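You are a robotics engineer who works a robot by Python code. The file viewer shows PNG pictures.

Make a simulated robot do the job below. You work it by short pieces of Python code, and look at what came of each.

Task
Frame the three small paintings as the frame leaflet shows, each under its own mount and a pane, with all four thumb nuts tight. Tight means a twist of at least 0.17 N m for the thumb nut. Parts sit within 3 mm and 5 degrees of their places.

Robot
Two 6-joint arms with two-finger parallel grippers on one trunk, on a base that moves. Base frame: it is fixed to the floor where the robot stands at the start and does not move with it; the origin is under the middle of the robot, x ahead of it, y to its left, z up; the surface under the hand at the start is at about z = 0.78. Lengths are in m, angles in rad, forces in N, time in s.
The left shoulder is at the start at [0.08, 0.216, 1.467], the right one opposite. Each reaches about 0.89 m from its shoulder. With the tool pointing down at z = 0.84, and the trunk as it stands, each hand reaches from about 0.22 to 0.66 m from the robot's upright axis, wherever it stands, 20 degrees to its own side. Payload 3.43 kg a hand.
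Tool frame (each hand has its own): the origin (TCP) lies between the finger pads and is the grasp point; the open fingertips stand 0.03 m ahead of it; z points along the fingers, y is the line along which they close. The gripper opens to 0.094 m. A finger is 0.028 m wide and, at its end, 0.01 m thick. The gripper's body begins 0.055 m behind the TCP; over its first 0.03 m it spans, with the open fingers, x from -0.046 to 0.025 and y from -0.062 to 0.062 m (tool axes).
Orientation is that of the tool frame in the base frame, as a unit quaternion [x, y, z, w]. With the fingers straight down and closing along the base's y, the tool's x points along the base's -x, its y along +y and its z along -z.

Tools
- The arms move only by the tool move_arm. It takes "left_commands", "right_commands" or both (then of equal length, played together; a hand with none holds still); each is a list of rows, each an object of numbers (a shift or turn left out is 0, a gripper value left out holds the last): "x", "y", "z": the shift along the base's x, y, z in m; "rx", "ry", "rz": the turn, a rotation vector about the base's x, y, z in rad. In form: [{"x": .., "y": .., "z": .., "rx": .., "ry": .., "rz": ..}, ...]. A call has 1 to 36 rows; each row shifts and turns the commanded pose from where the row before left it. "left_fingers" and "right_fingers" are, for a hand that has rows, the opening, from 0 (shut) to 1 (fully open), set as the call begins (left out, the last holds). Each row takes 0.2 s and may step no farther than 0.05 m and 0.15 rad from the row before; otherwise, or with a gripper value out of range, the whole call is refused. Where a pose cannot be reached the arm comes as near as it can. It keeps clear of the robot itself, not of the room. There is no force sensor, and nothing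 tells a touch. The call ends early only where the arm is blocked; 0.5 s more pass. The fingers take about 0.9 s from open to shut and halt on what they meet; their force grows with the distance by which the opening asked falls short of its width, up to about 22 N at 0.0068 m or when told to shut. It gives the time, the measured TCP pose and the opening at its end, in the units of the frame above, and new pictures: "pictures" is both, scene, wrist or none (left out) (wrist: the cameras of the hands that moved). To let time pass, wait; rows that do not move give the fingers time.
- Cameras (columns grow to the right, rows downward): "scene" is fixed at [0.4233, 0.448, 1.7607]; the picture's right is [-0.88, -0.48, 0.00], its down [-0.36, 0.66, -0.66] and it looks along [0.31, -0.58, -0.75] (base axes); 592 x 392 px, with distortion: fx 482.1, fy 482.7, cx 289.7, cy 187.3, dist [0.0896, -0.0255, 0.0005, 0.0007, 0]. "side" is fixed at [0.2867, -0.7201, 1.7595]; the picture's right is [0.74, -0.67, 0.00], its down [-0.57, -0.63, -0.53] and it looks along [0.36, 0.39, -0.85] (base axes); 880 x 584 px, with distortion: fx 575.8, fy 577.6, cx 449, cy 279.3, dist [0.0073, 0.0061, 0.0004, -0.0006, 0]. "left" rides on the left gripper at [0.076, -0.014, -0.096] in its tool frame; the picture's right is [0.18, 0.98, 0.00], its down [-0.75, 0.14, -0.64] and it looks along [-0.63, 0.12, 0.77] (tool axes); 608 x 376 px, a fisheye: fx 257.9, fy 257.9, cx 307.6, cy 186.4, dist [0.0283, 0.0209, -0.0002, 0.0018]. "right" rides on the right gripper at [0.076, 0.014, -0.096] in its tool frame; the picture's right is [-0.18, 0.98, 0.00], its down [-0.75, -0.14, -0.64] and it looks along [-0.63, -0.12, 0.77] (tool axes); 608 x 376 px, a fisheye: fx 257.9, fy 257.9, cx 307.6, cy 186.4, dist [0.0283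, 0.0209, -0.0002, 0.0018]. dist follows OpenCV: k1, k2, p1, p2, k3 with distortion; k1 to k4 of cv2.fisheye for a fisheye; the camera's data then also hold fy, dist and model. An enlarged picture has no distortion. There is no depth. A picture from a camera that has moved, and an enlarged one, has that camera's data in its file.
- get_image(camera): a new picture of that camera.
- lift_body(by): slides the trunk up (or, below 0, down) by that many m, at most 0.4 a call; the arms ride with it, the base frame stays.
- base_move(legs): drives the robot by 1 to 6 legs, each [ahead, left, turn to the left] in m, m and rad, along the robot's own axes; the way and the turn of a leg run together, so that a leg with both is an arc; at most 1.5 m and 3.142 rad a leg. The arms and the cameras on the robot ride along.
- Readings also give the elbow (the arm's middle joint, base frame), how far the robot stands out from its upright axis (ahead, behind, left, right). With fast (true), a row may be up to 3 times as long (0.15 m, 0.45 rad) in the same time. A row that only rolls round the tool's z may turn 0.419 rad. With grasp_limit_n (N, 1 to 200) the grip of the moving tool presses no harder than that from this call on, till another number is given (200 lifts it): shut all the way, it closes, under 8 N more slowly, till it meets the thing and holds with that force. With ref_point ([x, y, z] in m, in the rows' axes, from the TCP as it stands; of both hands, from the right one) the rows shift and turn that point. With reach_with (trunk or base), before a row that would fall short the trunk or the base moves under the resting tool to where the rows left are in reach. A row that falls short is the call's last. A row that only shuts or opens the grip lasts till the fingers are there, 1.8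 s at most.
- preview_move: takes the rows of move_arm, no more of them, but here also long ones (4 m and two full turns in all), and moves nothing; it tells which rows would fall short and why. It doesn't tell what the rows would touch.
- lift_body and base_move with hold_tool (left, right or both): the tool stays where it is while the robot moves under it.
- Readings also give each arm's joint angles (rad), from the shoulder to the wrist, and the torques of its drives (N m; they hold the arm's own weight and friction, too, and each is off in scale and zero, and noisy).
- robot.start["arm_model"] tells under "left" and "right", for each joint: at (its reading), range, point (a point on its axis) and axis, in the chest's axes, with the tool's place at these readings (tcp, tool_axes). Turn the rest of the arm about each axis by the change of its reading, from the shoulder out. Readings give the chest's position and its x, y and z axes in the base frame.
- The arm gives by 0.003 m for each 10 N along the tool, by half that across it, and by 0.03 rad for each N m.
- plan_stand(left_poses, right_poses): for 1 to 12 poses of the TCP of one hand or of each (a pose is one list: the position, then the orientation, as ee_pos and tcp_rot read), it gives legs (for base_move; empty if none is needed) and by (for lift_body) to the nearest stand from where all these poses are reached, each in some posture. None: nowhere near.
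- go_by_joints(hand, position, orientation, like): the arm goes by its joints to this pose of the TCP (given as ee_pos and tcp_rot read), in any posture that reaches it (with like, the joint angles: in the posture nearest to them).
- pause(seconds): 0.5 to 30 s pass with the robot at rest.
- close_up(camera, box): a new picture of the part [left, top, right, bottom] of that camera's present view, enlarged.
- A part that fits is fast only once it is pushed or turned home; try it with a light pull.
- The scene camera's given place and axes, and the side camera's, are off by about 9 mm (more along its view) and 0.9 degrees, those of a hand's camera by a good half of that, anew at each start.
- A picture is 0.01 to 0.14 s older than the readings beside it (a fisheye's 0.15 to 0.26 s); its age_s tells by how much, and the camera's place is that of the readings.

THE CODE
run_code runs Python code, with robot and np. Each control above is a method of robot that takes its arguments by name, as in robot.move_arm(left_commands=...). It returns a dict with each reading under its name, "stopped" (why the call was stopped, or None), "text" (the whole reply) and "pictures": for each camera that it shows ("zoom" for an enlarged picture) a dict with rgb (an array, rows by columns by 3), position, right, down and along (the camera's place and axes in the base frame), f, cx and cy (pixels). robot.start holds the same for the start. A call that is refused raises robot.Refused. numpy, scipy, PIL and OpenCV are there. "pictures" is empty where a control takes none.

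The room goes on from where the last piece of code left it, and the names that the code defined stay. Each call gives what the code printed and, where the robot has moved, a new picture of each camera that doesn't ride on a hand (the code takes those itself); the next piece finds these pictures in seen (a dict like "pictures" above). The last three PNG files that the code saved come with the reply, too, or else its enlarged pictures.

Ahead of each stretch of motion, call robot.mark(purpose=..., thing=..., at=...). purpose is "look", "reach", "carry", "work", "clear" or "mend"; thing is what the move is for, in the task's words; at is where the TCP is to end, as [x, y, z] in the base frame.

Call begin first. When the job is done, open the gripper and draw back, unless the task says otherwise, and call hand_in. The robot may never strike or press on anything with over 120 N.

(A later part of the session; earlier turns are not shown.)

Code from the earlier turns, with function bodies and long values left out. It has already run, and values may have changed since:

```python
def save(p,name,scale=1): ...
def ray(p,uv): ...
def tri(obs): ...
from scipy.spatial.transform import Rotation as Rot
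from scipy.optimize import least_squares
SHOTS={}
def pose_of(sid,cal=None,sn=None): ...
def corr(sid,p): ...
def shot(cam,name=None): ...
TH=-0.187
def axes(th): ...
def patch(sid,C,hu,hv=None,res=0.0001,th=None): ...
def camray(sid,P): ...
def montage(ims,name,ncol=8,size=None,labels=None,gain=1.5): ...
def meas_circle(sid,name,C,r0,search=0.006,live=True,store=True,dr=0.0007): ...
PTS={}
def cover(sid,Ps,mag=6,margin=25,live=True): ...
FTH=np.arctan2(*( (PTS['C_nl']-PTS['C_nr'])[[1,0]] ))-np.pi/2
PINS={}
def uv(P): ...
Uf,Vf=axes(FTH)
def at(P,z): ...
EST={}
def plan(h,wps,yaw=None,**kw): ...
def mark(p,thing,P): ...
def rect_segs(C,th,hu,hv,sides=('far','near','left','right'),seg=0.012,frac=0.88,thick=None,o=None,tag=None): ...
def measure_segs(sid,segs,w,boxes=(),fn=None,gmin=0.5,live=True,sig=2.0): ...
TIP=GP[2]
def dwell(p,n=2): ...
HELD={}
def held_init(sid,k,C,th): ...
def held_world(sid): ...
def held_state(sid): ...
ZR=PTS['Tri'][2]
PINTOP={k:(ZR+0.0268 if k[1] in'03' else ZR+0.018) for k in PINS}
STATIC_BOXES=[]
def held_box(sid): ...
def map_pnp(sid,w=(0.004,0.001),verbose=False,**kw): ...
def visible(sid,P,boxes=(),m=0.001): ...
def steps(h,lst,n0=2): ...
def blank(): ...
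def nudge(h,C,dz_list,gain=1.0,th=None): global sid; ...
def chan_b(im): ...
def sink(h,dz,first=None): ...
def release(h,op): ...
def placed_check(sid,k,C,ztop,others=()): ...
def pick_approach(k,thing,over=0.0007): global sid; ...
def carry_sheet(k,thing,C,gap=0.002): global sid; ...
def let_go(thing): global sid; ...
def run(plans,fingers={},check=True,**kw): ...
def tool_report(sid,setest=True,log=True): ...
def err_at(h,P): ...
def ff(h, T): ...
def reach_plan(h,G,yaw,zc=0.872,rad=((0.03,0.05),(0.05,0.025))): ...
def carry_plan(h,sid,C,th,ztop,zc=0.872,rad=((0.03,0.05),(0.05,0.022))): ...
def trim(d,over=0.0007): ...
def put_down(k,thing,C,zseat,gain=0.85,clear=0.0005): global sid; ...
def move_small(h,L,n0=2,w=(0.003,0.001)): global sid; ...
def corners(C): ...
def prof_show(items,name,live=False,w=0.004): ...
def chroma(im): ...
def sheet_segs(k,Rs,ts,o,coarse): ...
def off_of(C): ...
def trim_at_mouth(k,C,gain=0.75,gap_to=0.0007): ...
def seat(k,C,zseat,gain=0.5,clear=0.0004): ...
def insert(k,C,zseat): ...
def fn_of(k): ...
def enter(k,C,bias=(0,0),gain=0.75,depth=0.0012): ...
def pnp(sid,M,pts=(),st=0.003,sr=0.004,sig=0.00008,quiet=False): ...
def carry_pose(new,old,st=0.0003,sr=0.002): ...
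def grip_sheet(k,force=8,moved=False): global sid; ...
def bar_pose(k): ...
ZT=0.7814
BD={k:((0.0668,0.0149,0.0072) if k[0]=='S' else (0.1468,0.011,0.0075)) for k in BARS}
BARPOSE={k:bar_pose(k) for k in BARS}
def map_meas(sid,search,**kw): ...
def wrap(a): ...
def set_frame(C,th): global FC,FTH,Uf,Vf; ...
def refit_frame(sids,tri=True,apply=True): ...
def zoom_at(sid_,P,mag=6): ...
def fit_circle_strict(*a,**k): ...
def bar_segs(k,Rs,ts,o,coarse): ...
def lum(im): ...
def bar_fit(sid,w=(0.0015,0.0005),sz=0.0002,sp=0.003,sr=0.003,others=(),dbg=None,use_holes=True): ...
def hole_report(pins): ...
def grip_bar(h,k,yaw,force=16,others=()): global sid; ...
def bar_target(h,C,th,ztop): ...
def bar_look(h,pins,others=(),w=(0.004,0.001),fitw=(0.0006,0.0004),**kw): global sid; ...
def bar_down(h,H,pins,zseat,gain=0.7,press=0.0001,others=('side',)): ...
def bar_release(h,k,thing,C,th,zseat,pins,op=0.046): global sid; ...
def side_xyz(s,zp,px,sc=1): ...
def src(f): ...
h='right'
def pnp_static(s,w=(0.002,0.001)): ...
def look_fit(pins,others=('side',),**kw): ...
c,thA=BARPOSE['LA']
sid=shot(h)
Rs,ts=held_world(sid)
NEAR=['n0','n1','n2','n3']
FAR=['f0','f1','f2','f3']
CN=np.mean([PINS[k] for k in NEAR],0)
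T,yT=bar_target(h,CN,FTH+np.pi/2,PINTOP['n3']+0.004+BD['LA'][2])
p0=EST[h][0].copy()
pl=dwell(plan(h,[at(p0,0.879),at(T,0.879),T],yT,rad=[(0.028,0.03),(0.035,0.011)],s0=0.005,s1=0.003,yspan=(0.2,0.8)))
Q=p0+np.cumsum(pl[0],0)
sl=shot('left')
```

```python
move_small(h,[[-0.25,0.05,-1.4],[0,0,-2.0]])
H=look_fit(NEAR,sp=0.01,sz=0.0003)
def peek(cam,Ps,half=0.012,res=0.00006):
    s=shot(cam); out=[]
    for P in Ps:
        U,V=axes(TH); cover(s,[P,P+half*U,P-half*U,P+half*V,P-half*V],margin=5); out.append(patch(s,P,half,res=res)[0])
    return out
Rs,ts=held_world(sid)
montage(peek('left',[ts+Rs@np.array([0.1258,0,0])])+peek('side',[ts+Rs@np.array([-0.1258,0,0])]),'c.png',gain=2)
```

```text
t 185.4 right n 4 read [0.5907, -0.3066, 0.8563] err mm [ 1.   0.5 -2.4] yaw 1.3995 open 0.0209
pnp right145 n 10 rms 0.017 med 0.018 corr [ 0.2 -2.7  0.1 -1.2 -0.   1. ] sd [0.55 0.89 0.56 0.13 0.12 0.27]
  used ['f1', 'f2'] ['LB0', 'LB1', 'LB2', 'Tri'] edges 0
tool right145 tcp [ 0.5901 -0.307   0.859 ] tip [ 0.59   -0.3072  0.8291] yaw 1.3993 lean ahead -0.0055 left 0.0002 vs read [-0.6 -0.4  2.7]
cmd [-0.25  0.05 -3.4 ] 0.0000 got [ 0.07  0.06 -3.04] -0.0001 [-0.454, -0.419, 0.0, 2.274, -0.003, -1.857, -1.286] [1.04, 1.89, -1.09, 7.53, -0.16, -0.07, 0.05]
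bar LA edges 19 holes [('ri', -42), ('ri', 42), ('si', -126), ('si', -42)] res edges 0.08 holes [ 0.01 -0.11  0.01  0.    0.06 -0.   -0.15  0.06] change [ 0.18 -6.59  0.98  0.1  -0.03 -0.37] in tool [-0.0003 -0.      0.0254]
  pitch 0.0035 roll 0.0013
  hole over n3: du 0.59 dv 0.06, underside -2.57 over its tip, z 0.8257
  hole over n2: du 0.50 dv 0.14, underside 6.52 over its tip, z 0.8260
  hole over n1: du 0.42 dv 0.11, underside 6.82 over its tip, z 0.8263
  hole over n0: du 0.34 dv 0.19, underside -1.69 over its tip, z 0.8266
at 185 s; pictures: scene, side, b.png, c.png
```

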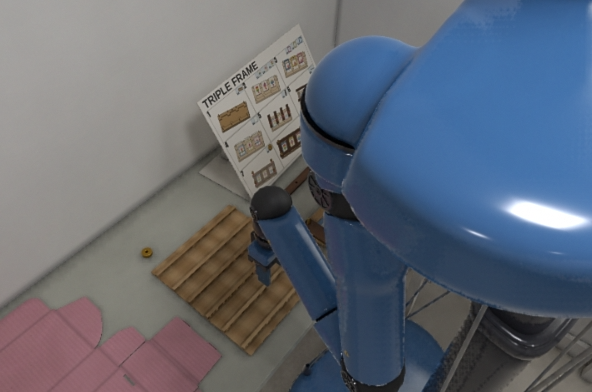

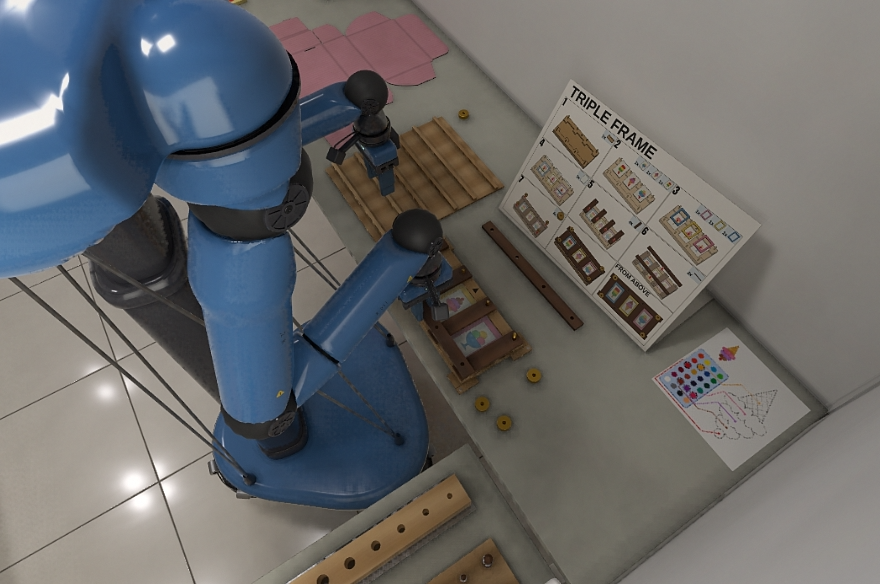

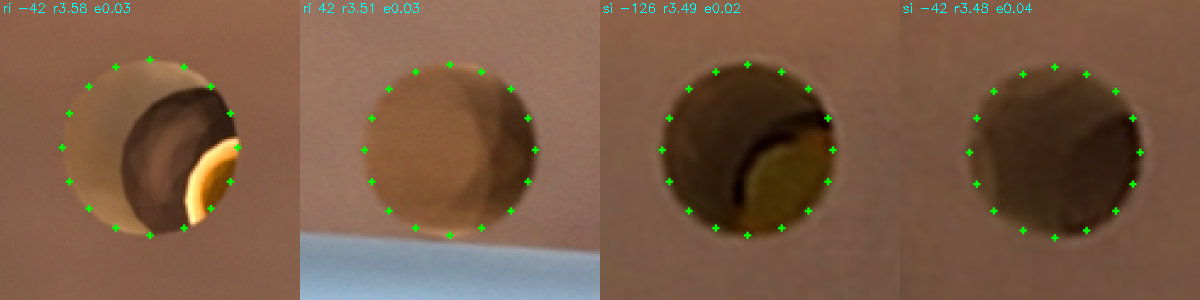

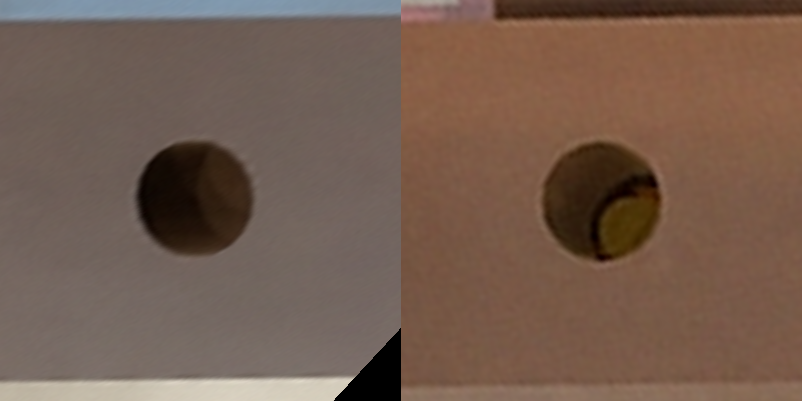

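```python
sl=shot('left'); map_pnp(sl); tool_report(sl,setest=False,log=False)
Rs,ts=held_world(sid); P=ts+Rs@np.array([0.1258,0,0])
X,r_,e_,v=meas_circle(sl,'h',P,0.0035,0.002,store=False,dr=0.00035); o=pose_of(sl)[1]; d=X-o
# where the ray meets the predicted v of the hole
s=((P-o)@Vf)/(d@Vf); Y=o+s*d; print(r_,e_,'shift',(X-P)@Uf*1e3,(X-P)@Vf*1e3,'=> dz',(Y-P)[2]*1e3,'du',(Y-P)@Uf*1e3,'underside over tip',(Y[2]-0.0075-PINTOP['n0'])*1e3)
blank()
```

```text
pnp left149 n 6 rms 0.065 med 0.028 corr [-0.6 -6.8  3.   0.  -0.1 -1.4] sd [2.47 2.99 1.15 0.29 0.46 0.5 ]
  used ['f0', 'f1'] ['C_fl', 'LB0'] edges 0
tool left149 tcp [ 0.7165 -0.025   0.8668] tip [ 0.7167 -0.025   0.8368] yaw -0.1714 lean ahead 0.0066 left 0.0002 vs read [-0.8  0.6 -1.4]
0.0033375125135174564 2.5291110709294887e-05 shift 0.8901669922530022 2.3588267025255654 => dz -2.002867957763166 du 0.9054430887995352 underside over tip -3.692283533303642
at 185 s; pictures: z.png
```

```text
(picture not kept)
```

```python
def grip_rays(s):
    Rs,ts=held_world(s); out=[]
    for a in(-0.0419,0.0419):
        X,r_,e_,v=meas_circle(s,'h',ts+Rs@np.array([a,0,0]),0.0035,0.001,store=False,dr=0.00035); d=camray(s,X); out.append(d/np.linalg.norm(d))
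    return np.array(out)
g0=grip_rays('right140')
for s in('right143',sid): print(s,np.round((grip_rays(s)-g0)*1e3,2).tolist())
blank()
```

```text
right143 [[-0.15, 0.28, 0.11], [0.61, 0.36, -0.06]]
right145 [[-0.26, 0.23, 0.08], [0.75, 0.32, -0.06]]
at 185 s; pictures: z.png
```

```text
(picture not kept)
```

```python
move_small(h,[[-0.25,0,-2.5],[0,0,-3.0],[0,0,-2.5],[0,0,-3.0],[0,0,-4],[0,0,-2.6]])
H=look_fit(NEAR,sp=0.005,sz=0.0003,use_holes=False)
save(SHOTS[sid]['pic'],'a.png',2)
Rs,ts=held_world(sid)
montage(peek('left',[ts+Rs@np.array([0.1258,0,0])],0.02,0.0001)+peek('side',[ts+Rs@np.array([-0.1258,0,0]),ts+Rs@np.array([-0.0419,0,0])],0.02,0.0001),'c.png',gain=2)
```

```text
t 187.1 right n 8 read [0.5904, -0.3085, 0.8397] err mm [ 0.6 -1.3 -1.7] yaw 1.3995 open 0.0209
pnp right150 n 10 rms 0.023 med 0.021 corr [ 0.  -1.3 -1.1 -1.4 -1.   0.8] sd [0.54 0.83 0.62 0.15 0.12 0.25]
  used ['f1', 'f2'] ['LB0', 'LB1', 'LB2', 'Tri'] edges 0
tool right150 tcp [ 0.5896 -0.3075  0.8423] tip [ 0.5896 -0.3076  0.8123] yaw 1.3992 lean ahead -0.0039 left -0.0005 vs read [-0.8  1.   2.6]
cmd [ -0.25   0.   -17.6 ] 0.0000 got [ -0.34  -0.51 -16.74] -0.0000 [-0.452, -0.428, 0.0, 2.227, -0.003, -1.803, -1.29] [0.48, 1.62, -1.11, 6.24, -0.31, -0.14, 0.14]
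bar LA edges 18 holes [] res edges 0.04 holes [] change [ 0.08 -0.03  1.86  0.09 -0.06  0.  ] in tool [-0.0004 -0.0001  0.0254]
  pitch 0.0052 roll 0.0007
  hole over n3: du 0.53 dv -0.34, underside -19.52 over its tip, z 0.8088
  hole over n2: du 0.29 dv -0.27, underside -10.29 over its tip, z 0.8092
  hole over n1: du 0.06 dv -0.29, underside -9.85 over its tip, z 0.8097
  hole over n0: du -0.18 dv -0.22, underside -18.22 over its tip, z 0.8101
at 187 s; pictures: scene, side, a.png, c.png
```

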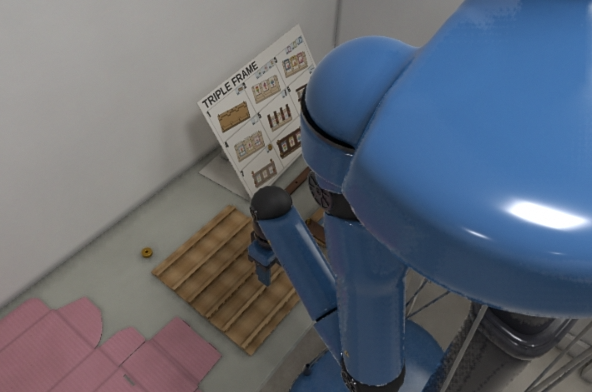

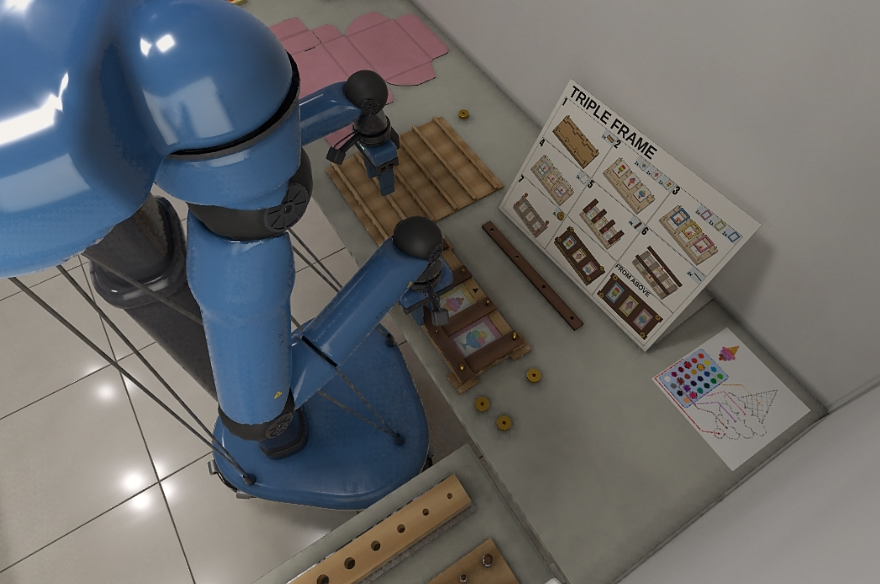

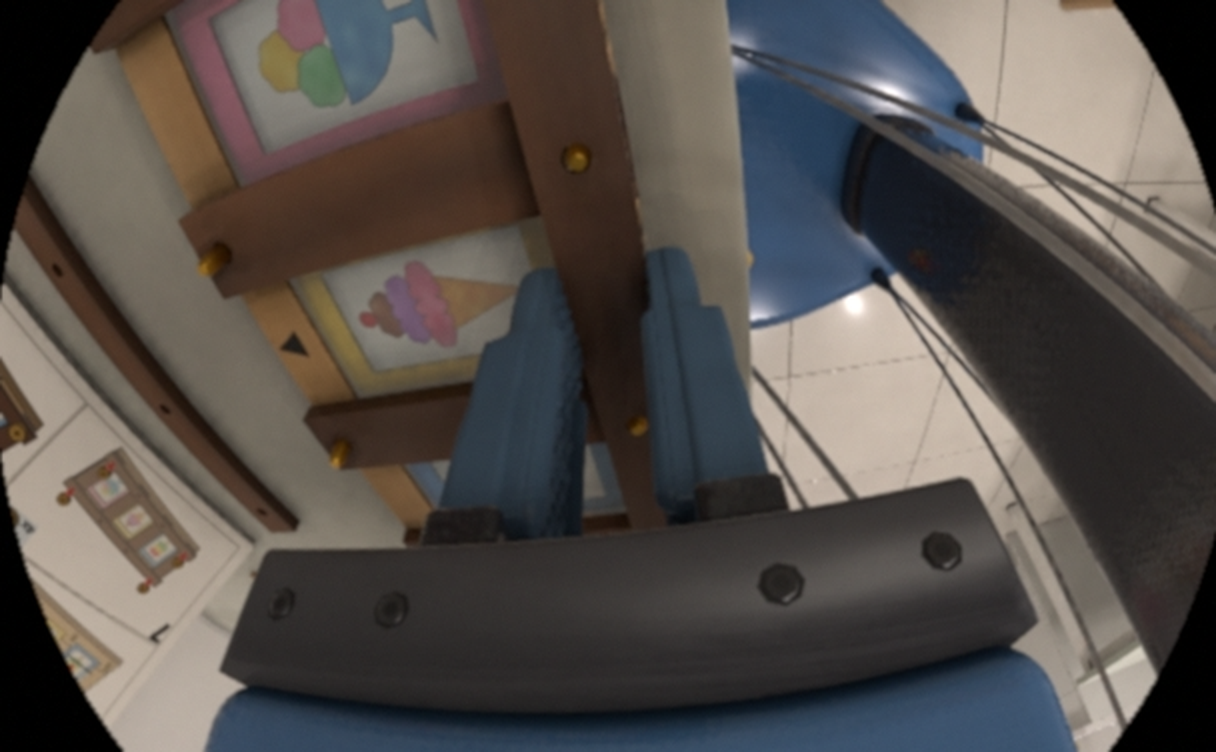

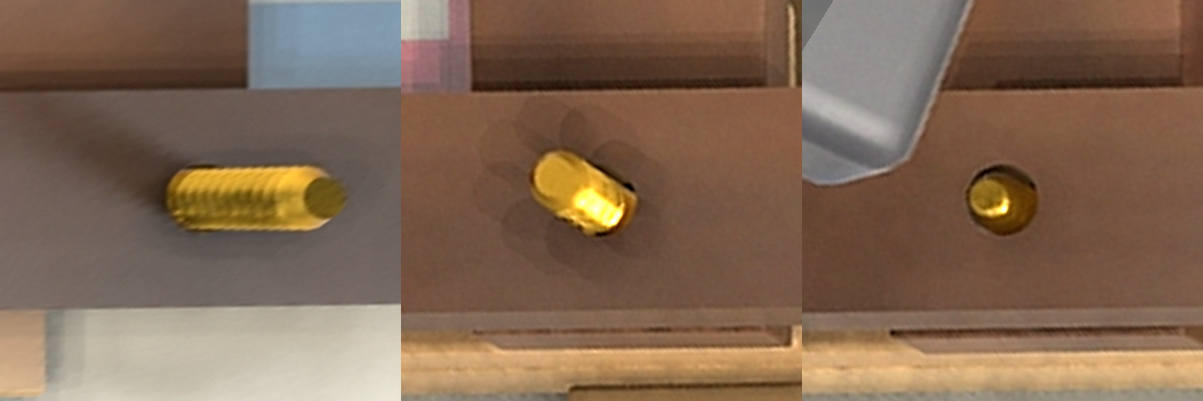

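```python
bar_release(h,'LA','long bar',CN,FTH+np.pi/2,0.8087,NEAR,op=0.036)
refit_frame([sid],apply=False)
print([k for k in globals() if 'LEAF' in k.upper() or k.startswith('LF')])
ss=shot('side'); save(SHOTS[ss]['pic'],'a.png',2)
sc=shot('scene'); save(SHOTS[sc]['pic'],'b.png',2)
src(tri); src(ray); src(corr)
```

```text
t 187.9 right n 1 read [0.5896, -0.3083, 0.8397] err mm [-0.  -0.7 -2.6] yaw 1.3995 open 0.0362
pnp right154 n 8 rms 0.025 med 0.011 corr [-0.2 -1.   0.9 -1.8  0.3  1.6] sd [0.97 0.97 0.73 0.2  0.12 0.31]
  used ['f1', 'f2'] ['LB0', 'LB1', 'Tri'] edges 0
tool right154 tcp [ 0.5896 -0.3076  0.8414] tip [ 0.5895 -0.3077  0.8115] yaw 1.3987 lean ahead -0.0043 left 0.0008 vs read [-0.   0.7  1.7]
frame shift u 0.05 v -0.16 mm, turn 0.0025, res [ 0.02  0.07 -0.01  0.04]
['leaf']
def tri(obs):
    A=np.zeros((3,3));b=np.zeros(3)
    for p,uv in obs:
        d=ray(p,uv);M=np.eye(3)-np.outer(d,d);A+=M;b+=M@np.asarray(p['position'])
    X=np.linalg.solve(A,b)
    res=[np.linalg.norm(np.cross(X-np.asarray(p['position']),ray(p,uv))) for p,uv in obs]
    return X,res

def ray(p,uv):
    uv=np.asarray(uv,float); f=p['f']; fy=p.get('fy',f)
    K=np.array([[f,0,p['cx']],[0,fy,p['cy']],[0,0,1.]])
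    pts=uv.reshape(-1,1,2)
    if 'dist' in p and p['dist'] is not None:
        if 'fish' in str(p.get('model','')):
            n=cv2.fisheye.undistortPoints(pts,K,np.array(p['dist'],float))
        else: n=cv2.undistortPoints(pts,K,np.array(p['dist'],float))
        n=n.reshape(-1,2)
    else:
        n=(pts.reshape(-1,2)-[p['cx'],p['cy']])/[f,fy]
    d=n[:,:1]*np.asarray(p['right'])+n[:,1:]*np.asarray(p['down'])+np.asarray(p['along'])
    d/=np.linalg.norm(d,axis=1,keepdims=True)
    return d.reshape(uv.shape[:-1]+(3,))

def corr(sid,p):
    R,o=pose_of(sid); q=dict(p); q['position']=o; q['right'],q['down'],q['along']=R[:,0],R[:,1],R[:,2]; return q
at 188 s; pictures: scene, side, a.png, b.png
```

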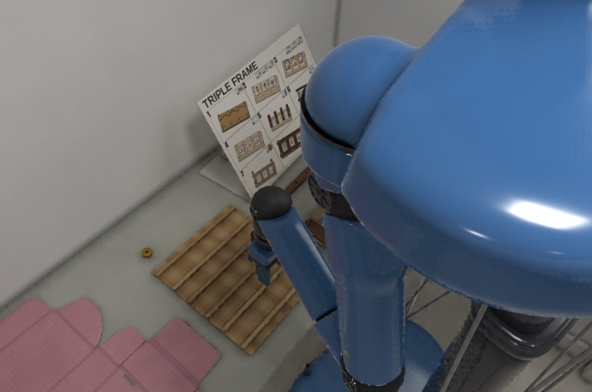

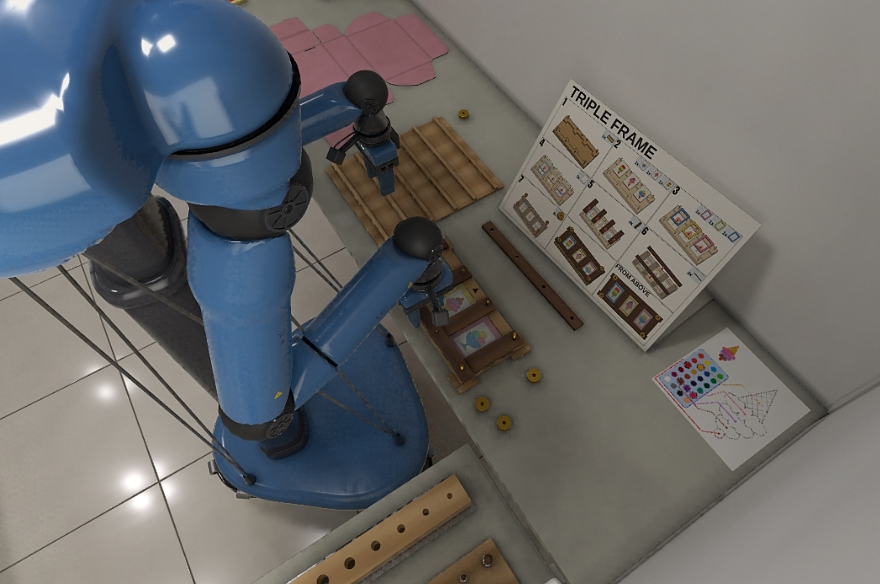

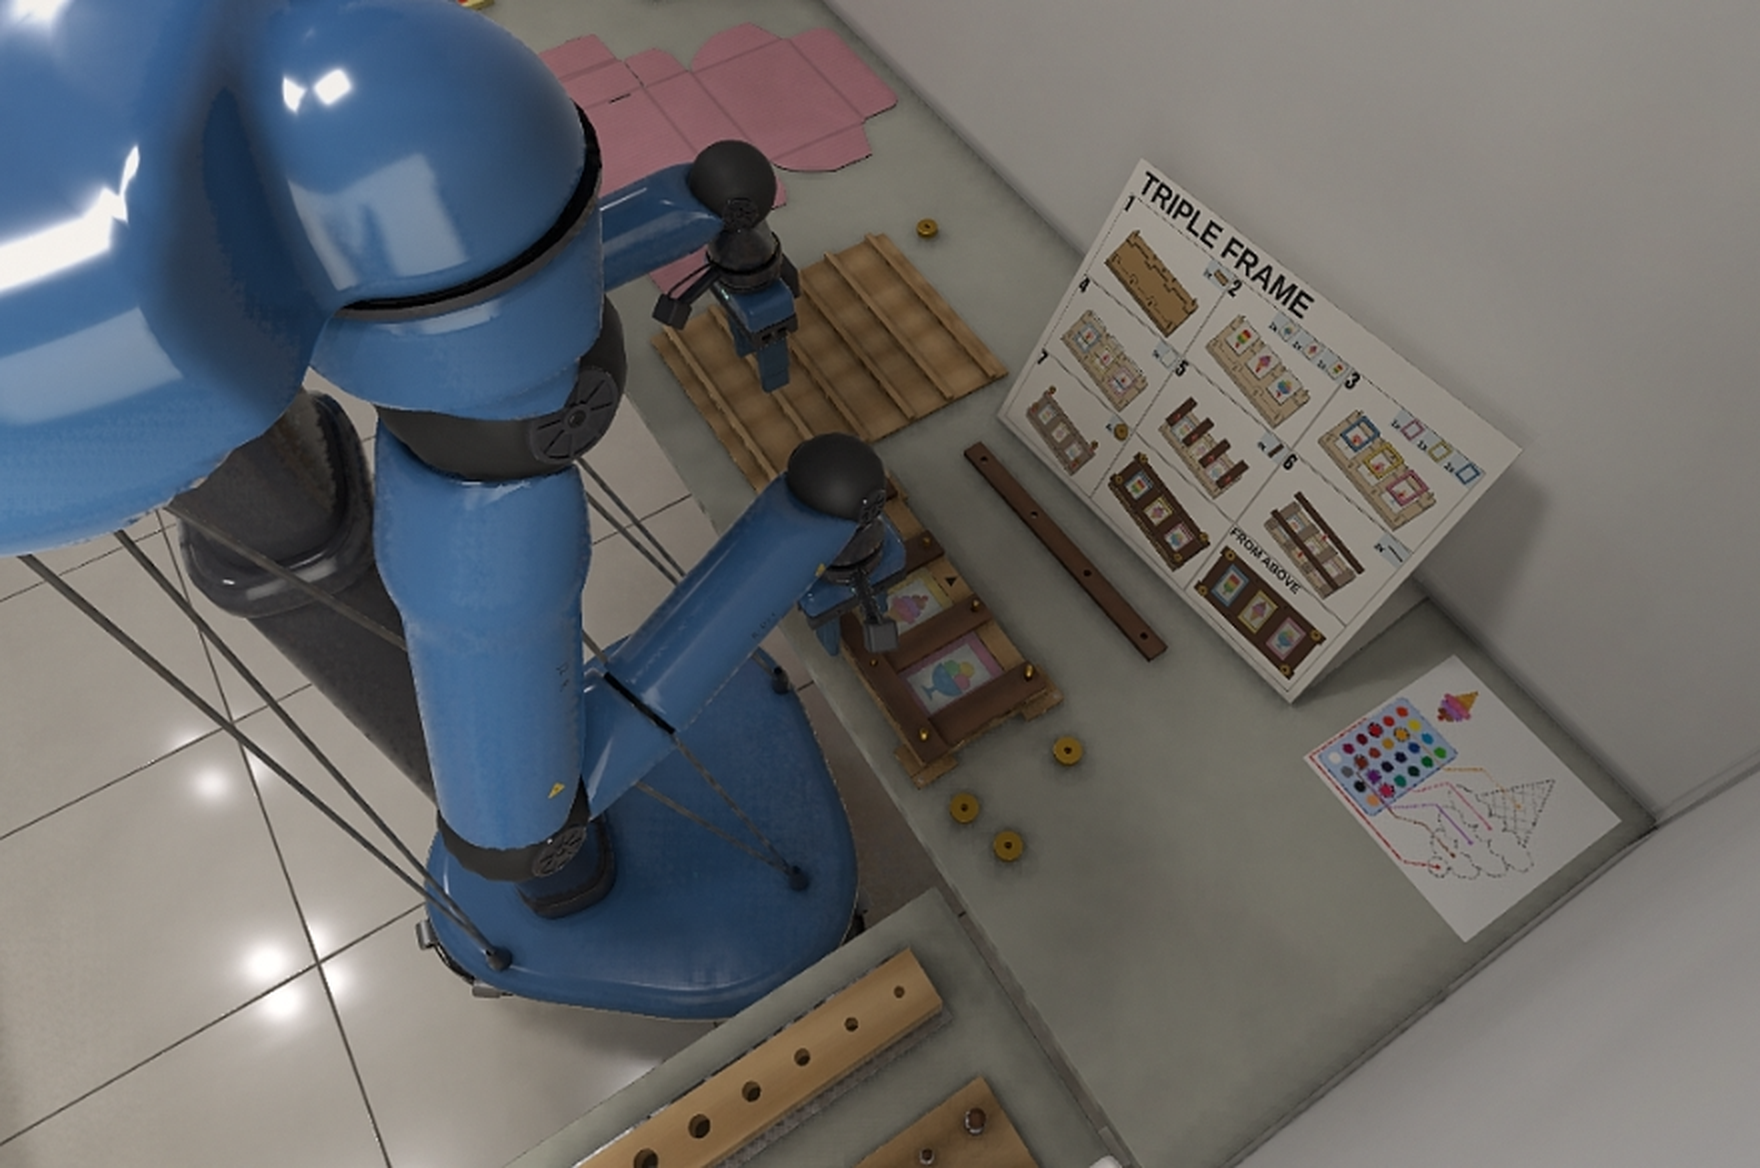

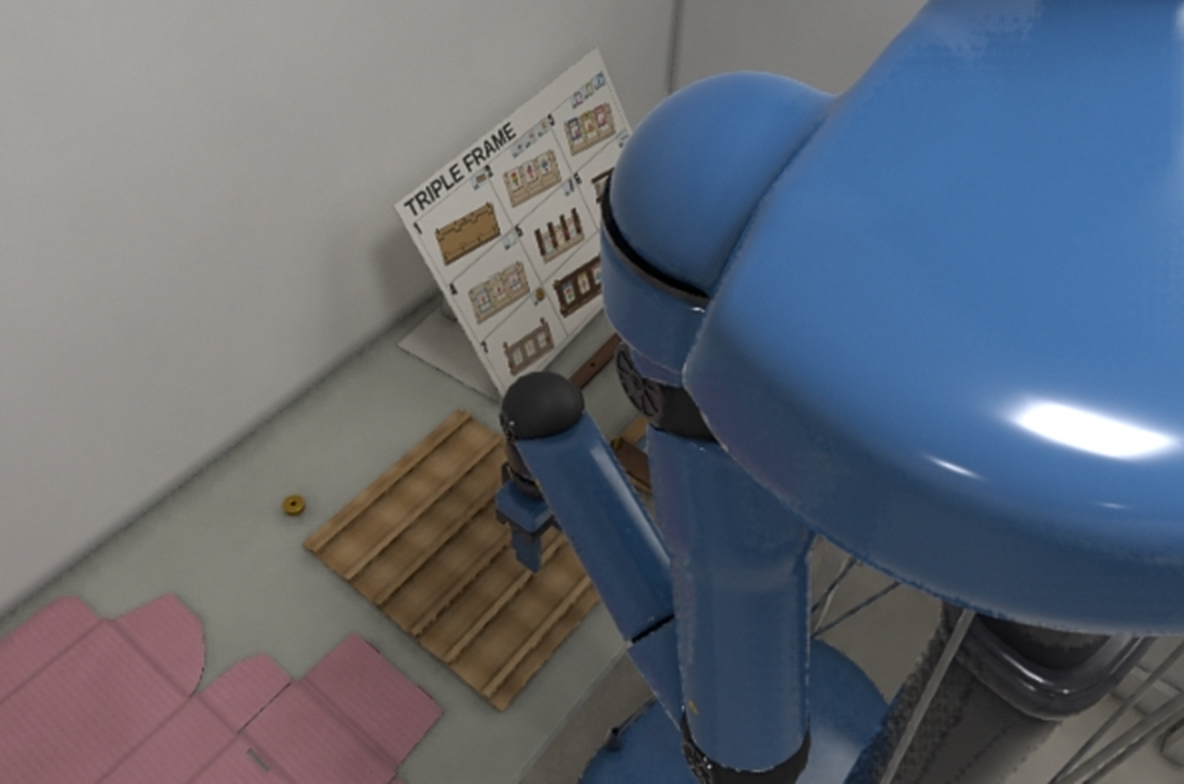

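```python
ps=corr(ss,SHOTS[ss]['pic']); pc=corr(sc,SHOTS[sc]['pic'])
f=lambda p:(np.array(p)+0.5)/2-0.5
for a,b in(((1142,158),(395,205)),((1522,451),(597,47))):
    X,res=tri([(ps,f(a)),(pc,f(b))]); print(uv(X),X[2],res)
for a in((998,417),(1291,703)):
    d=ray(ps,f(a)); o=ps['position']; X=o+d*(ZT+0.002-o[2])/d[2]; print(uv(X))
c,thB=BARPOSE['LB']; p0=EST[h][0].copy()
G=ff(h,at(c,ZT+0.003+TIP)); print(G,thB,uv(G),err_at(h,G))
```

```text
[ 1.0544 -0.0248] 1.0464962649853324 [np.float64(7.650736981439427e-05), np.float64(7.65073698141446e-05)]
[ 1.0943 -0.4404] 1.0456560479525312 [np.float64(0.0006608817957151377), np.float64(0.0006608817957153285)]
[ 0.9076 -0.0377]
[ 0.9485 -0.454 ]
[ 0.8159 -0.3637  0.8152] 1.435819334581122 [ 0.8693 -0.2056] [-0.0025  0.0011  0.0011]
at 188 s; pictures: none, as the robot has not moved
```

```python
mark('reach','long bar',G)
pl=dwell(plan(h,[at(p0,0.872),at(G,0.872),G],thB,rad=[(0.018,0.03),(0.05,0.035)],s0=0.008,s1=0.004,yspan=(0.16,0.76)))
Q=p0+np.cumsum(pl[0],0); print(np.c_[[uv(q) for q in Q],Q[:,2]-TIP].round(3))
r=run({h:pl})
sid=shot(h); map_pnp(sid); tool_report(sid); print((EST[h][0]-c)@np.array(axes(thB)).T*1e3, r['right_joint angles'])
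save(SHOTS[sid]['pic'],'a.png',2)
```

```text
[[ 0.636 -0.193  0.822]
 [ 0.646 -0.193  0.839]
 [ 0.68  -0.195  0.842]
 [ 0.717 -0.197  0.842]
 [ 0.754 -0.199  0.842]
 [ 0.791 -0.201  0.842]
 [ 0.828 -0.203  0.842]
 [ 0.86  -0.205  0.831]
 [ 0.869 -0.206  0.811]
 [ 0.869 -0.206  0.798]
 [ 0.869 -0.206  0.79 ]
 [ 0.869 -0.206  0.785]
 [ 0.869 -0.206  0.785]
 [ 0.869 -0.206  0.785]]
t 190.8 right n 14 read [0.8139, -0.3651, 0.8129] err mm [-2.  -1.4 -2.3] yaw 1.4335 open 0.0362
pnp right157 n 14 rms 0.086 med 0.020 corr [ 0.2  1.2  0.5 -1.4  1.5 -0. ] sd [2.34 1.26 0.79 0.07 0.08 0.18]
  used ['f1', 'f2'] ['LB1', 'LB2', 'Tri'] edges 6
tool right157 tcp [ 0.8152 -0.3629  0.8138] tip [ 0.8152 -0.3629  0.7838] yaw 1.4314 lean ahead -0.0012 left -0.0028 vs read [1.3 2.2 0.9]
[ 0.4463 -0.4662] [-0.26, 0.194, 0.0, 1.531, 0.0, -1.719, -1.511]
at 191 s; pictures: scene, side, a.png
```

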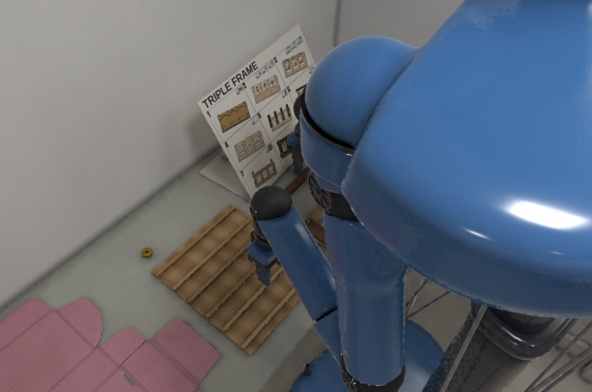

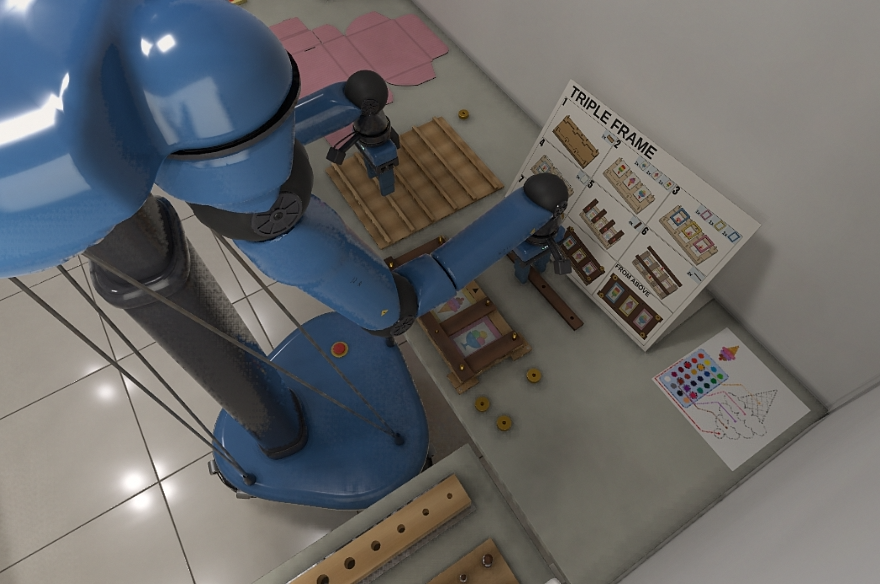

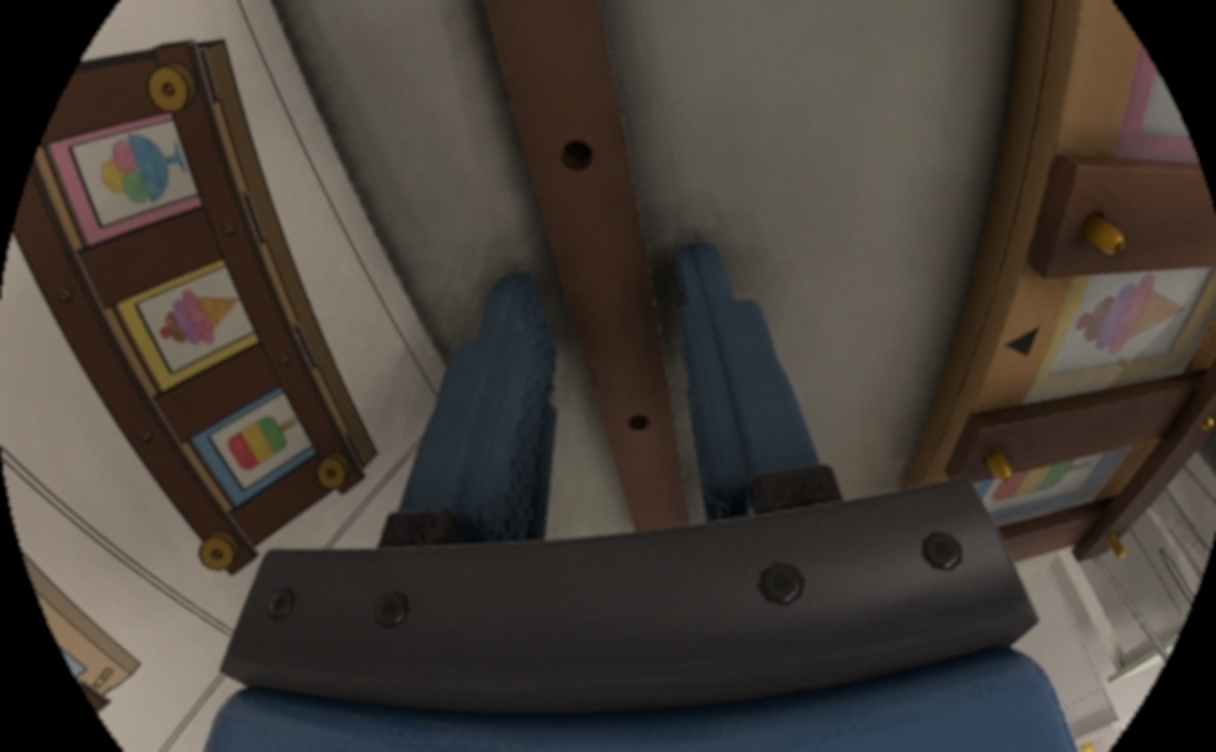

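```python
ss=shot('side')
ZS=0.8087; ZL=0.8162
PLACED={}
def placed_segs(k,o,pose=None):
    C,th=pose or PLACED[k]; hl,hw,t=BD[k]; out=[]
    for A,B,n,tag in rect_segs(C,th,hl,hw,seg=0.012 if k[0]=='S' else 0.02,frac=0.92):
        if (o-A)@n<0: out.append((A,B,n,tag))
    return out
def fit_placed(k,C,th,shots,boxes):
    x=np.zeros(3)
    for ww in(0.0012,0.0005):
        pose=(C+np.r_[x[:2],0],th+x[2]); MM=[]
        for s in shots:
            R,o=pose_of(s); sg=[g for g in placed_segs(k,o,pose) if s.startswith('side') or np.linalg.norm(g[0]-o)<0.24]
            for m in measure_segs(s,sg,ww,boxes(s),gmin=0.8):
                m['X']=m['P']+m['off']*m['n']; m['L']=(m['P']-pose[0])@m['n']; m['a']=np.arctan2(m['n'][1],m['n'][0])-pose[1]; m['sid']=s; MM.append(m)
        def f(x):
            return np.r_[[((m['X']-C-np.r_[x[:2],0])@axes(th+x[2]+m['a'])[0]-m['L'])/0.0001 for m in MM],x/np.array([0.0005,0.0005,0.005])]
        s_=least_squares(f,x,loss='cauchy',x_scale=0.001); x=s_.x
    res=s_.fun[:-3]*0.1; print(k,'n',len(MM),'shift',np.round([np.r_[x[:2],0]@Uf*1e3,np.r_[x[:2],0]@Vf*1e3,x[2]*1e3],2))
    for s in shots:
        for tag in('far','near','left','right'):
            rr=[r for r,m in zip(res,MM) if m['sid']==s and m['tag']==tag]
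            if rr: print('   ',s,tag,len(rr),'med %.2f mad %.2f'%(np.median(rr),np.median(np.abs(rr-np.median(rr)))))
    PLACED[k]=(C+np.r_[x[:2],0],th+x[2])
pinb=[(PINS[k],0,0.003,0.003,ZR,PINTOP[k]) for k in PINS]
cen=lambda i:at((PINS['n%d'%i]+PINS['f%d'%i])/2,ZS)
LAbox=[(CN,FTH+np.pi/2,0.1475,0.012,ZS+0.001,ZL)]
def bxs(s):
    n=int(''.join(c for c in s if c.isdigit()))
    return pinb+(LAbox if n>=150 else [])
fit_placed('S1',cen(2),FTH,['right133','right135','right150','right154','right157',ss],bxs)
fit_placed('S4',cen(1),FTH,['right118','right133','right135','right150','right154','right157'],bxs)
fit_placed('S2',cen(3),FTH,['right135','right154',ss],bxs)
fit_placed('LA',at(CN,ZL),FTH+np.pi/2,['right154',ss],lambda s:pinb)
blank()
```

```text
S1 n 49 shift [-0.43 -0.09 -0.31]
    right133 left 10 med -0.02 mad 0.03
    right135 left 10 med 0.06 mad 0.03
    right150 left 8 med -0.03 mad 0.14
    right154 left 8 med -0.13 mad 0.07
    right157 left 3 med 0.02 mad 0.00
    side158 far 2 med -0.01 mad 0.03
    side158 left 8 med 0.03 mad 0.01
S4 n 27 shift [ 0.79  0.4  -2.79]
    right118 left 8 med -0.40 mad 0.03
    right133 far 1 med -0.13 mad 0.00
    right133 left 4 med -0.01 mad 0.03
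    right135 far 1 med -0.04 mad 0.00
    right135 left 4 med 0.11 mad 0.02
    right150 far 1 med 0.06 mad 0.00
    right150 left 3 med -0.10 mad 0.01
    right154 far 1 med 0.11 mad 0.00
    right154 left 2 med 0.03 mad 0.01
    right157 left 2 med 0.13 mad 0.01
S2 n 29 shift [ 0.84  0.27 -3.83]
    right135 left 10 med 0.00 mad 0.14
    right135 right 9 med 0.04 mad 0.07
    side158 far 2 med 0.01 mad 0.05
    side158 left 8 med 0.01 mad 0.02
LA n 17 shift [0.43 0.1  1.35]
    right154 right 7 med -0.01 mad 0.05
    side158 far 1 med 0.00 mad 0.00
    side158 right 9 med 0.01 mad 0.01
at 191 s; pictures: z.png
```

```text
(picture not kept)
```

```python
_mm2=map_meas
TOPS={}
def map_meas(sid,search,**kw):
    M,pts,tags=_mm2(sid,search,**kw); o=pose_of(sid)[1]
    bx=held_box(sid)+STATIC_BOXES+[(PINS[k],0,0.003,0.003,ZR,PINTOP[k]) for k in PINS]
    for k in PLACED:
        sg=[g for g in placed_segs(k,o) if np.linalg.norm(g[0]-o)<0.24]
        for m in measure_segs(sid,sg,min(search,0.002) if search>0.001 else 0.0006,bx,gmin=0.8): m['w']=0.4; M.append(m)
    return M,pts,tags
grip_bar('right','LB',thB,force=200,others=('side',))
CF=np.mean([PINS[k] for k in FAR],0)
T,yT=bar_target(h,CF,FTH+np.pi/2,PINTOP['n3']+0.004+BD['LB'][2]); print(T,yT,err_at(h,T))
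```

```text
t 191.8 right n 1 read [0.8139, -0.3651, 0.8126] err mm [-1.3 -2.2 -1.2] yaw 1.4407 open 0.021
pnp right159 n 8 rms 0.015 med 0.010 corr [ 0.4  0.  -3.1 -1.3  0.4  0.7] sd [2.49 2.57 3.81 0.36 0.34 0.31]
  used ['f2'] ['Tri'] edges 5
tool right159 tcp [ 0.8149 -0.3631  0.8137] tip [ 0.815  -0.3632  0.7837] yaw 1.4364 lean ahead -0.0015 left -0.0038 vs read [1.  2.  1.1]
bar LB edges 20 holes [('ri', -42), ('ri', 42), ('si', -126), ('si', -42)] res edges 0.09 holes [-0.01  0.04 -0.02  0.04 -0.01 -0.01  0.07 -0.06] change [-0.67  8.4  -1.43 -0.51 -0.23  0.48] in tool [ 0.0007 -0.      0.0243]
[ 0.6994 -0.3255  0.8634] 1.399368330215415 [-0.0018  0.0012  0.0012]
at 192 s; pictures: scene, side, b.png
```

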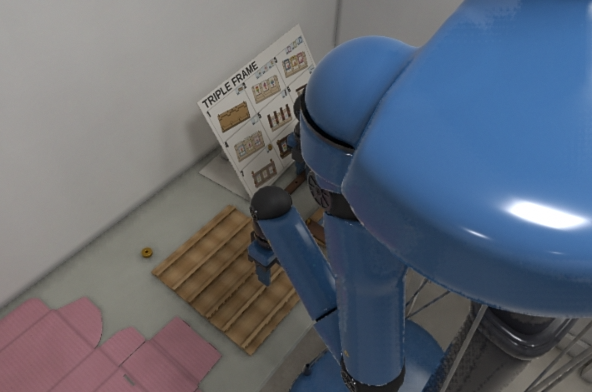

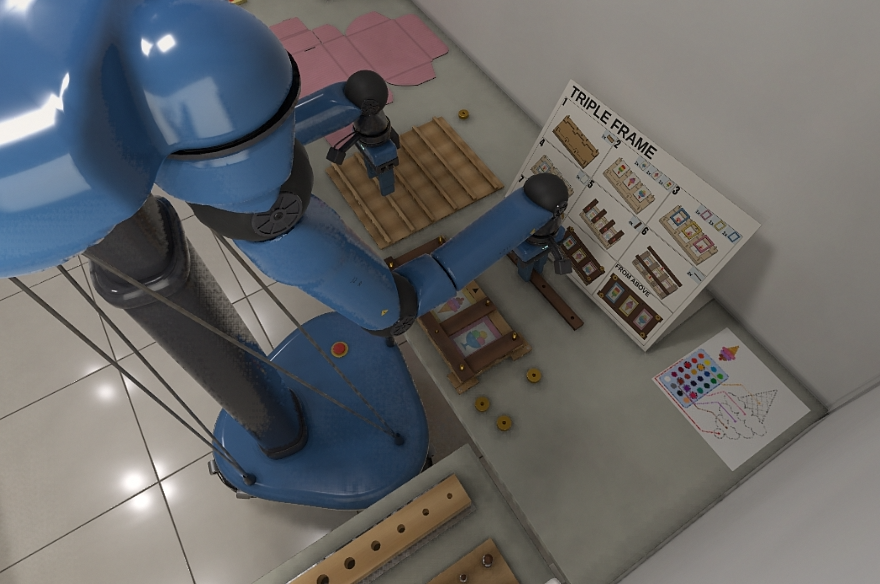

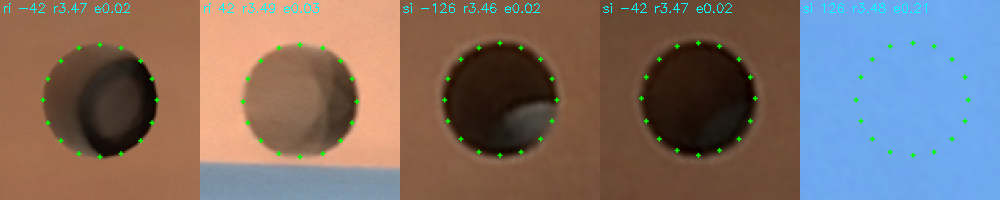

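```python
ss=shot('side'); Xs=[meas_circle(ss,'h',PTS[k],0.0035,0.002,store=False,dr=0.00035)[0] for k in('LB3','LB2')]
print([np.round((X-PTS[k])*1e3,2) for X,k in zip(Xs,('LB3','LB2'))])
d=(Xs[1]-Xs[0]); thn=np.arctan2(d[1],d[0]); Un=axes(thn)[0]; cn=(Xs[0]+Xs[1])/2+Un*(0.1258+0.0419)/2; print(thn,thB,cn-c)
PTS['LB1']=cn+0.0419*Un; PTS['LB2']=cn-0.0419*Un
M,pts,tags=map_meas(sid,0.001)
for k in('LB1','LB2'):
    X=meas_circle(sid,k,PTS[k],0.0035,0.002,store=False,dr=0.00035)[0]; pts.append((PTS[k],camray(sid,X)))
print(np.round(pnp(sid,M,pts),2)); tool_report(sid,log=False)
held_init(sid,'LB',cn,thn); bar_fit(sid,w=(0.001,0.0005),sz=0.0001,sp=0.001,others=[ss]); print(held_state(sid),Rot.from_matrix(HELD['R']).as_euler('xyz'))
T,yT=bar_target(h,CF,FTH+np.pi/2,PINTOP['n3']+0.004+BD['LB'][2]); print(T,yT,err_at(h,T)); blank()
```

```text
[array([ 0.79, -0.09,  0.  ]), array([ 0.57, -0.06,  0.  ])]
1.4374109750524169 1.435819334581122 [ 0.0006 -0.0001 -0.    ]
pnp right159 n 12 rms 0.027 med 0.016 corr [ 0.1 -0.  -0.3 -1.   0.5  0.9] sd [2.11 1.14 0.83 0.06 0.07 0.17]
[ 0.    0.02  0.02  0.01  0.01  0.01  0.04  0.02 -0.07  0.02  0.01 -0.04  0.  ]
tool right159 tcp [ 0.8152 -0.363   0.8139] tip [ 0.8153 -0.363   0.7839] yaw 1.4392 lean ahead -0.0018 left -0.0039 vs read [1.3 2.1 1.3]
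bar LB edges 19 holes [('ri', -42), ('ri', 42), ('si', -126), ('si', -42)] res edges 0.07 holes [-0.02 -0.02  0.01  0.04  0.02 -0.   -0.01 -0.01] change [-0.18 -0.11  0.09 -0.01  0.01  0.01] in tool [ 0.0004 -0.0001  0.025 ]
(array([ 0.8153, -0.3634,  0.7889]), np.float64(1.4375011383972849), np.float64(0.00011162595487070149), np.float64(-0.0001841102860175127)) [-3.1379  0.0019 -3.1399]
[ 0.6996 -0.3257  0.8643] 1.3990957348319353 [-0.0018  0.0012  0.0012]
at 192 s; pictures: z.png
```

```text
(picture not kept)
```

```python
p0=EST[h][0].copy()
mark('carry','long bar',at(T,0.8087+0.0075+0.025))
pl=dwell(plan(h,[at(p0,0.876),at(T,0.876),T],yT,rad=[(0.04,0.045),(0.03,0.009)],s0=0.005,s1=0.003,yspan=(0.2,0.8)))
Q=p0+np.cumsum(pl[0],0); print(np.c_[[uv(q) for q in Q],Q[:,2]-0.0325].round(3))
r=run({h:pl})
TRI_OK=False
H=bar_look(h,FAR,others=['side'],fitw=(0.001,0.0004),sz=0.0002,sp=0.002)
save(SHOTS[sid]['pic'],'a.png',2)
sl=shot('left'); save(SHOTS[sl]['pic'],'c.png',2)
```

```text
[[ 0.869 -0.205  0.788]
 [ 0.869 -0.205  0.8  ]
 [ 0.865 -0.205  0.823]
 [ 0.837 -0.201  0.842]
 [ 0.801 -0.197  0.844]
 [ 0.776 -0.193  0.843]
 [ 0.761 -0.191  0.842]
 [ 0.752 -0.19   0.84 ]
 [ 0.748 -0.19   0.835]
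 [ 0.748 -0.19   0.832]
 [ 0.748 -0.19   0.832]
 [ 0.748 -0.19   0.832]]
t 194.3 right n 12 read [0.6986, -0.3269, 0.8635] err mm [-1.  -1.2 -0.8] yaw 1.3923 open 0.021
pnp right162 n 18 rms 0.032 med 0.006 corr [-0.3  0.4 -1.4  0.4 -1.3  0.7] sd [2.17 2.48 2.04 0.4  0.22 0.43]
  used [] [] edges 18
tool right162 tcp [ 0.7029 -0.3268  0.8656] tip [ 0.7029 -0.327   0.8357] yaw 1.3896 lean ahead -0.0049 left -0.0017 vs read [4.3 0.1 2.1]
bar LB edges 8 holes [('ri', -42), ('ri', 42)] res edges 0.04 holes [ 0.01 -0.03 -0.01 -0.  ] change [ 0.31  0.19  0.08  0.01  0.01 -0.09] in tool [ 0.0004 -0.      0.0251]
  pitch -0.0032 roll 0.0023
  hole over f3: du 2.13 dv -0.67, underside 5.13 over its tip, z 0.8334
  hole over f2: du 2.92 dv -0.60, underside 13.66 over its tip, z 0.8332
  hole over f1: du 3.71 dv -0.63, underside 13.39 over its tip, z 0.8329
  hole over f0: du 4.50 dv -0.56, underside 4.32 over its tip, z 0.8326
at 194 s; pictures: scene, side, b.png, a.png, c.png
```

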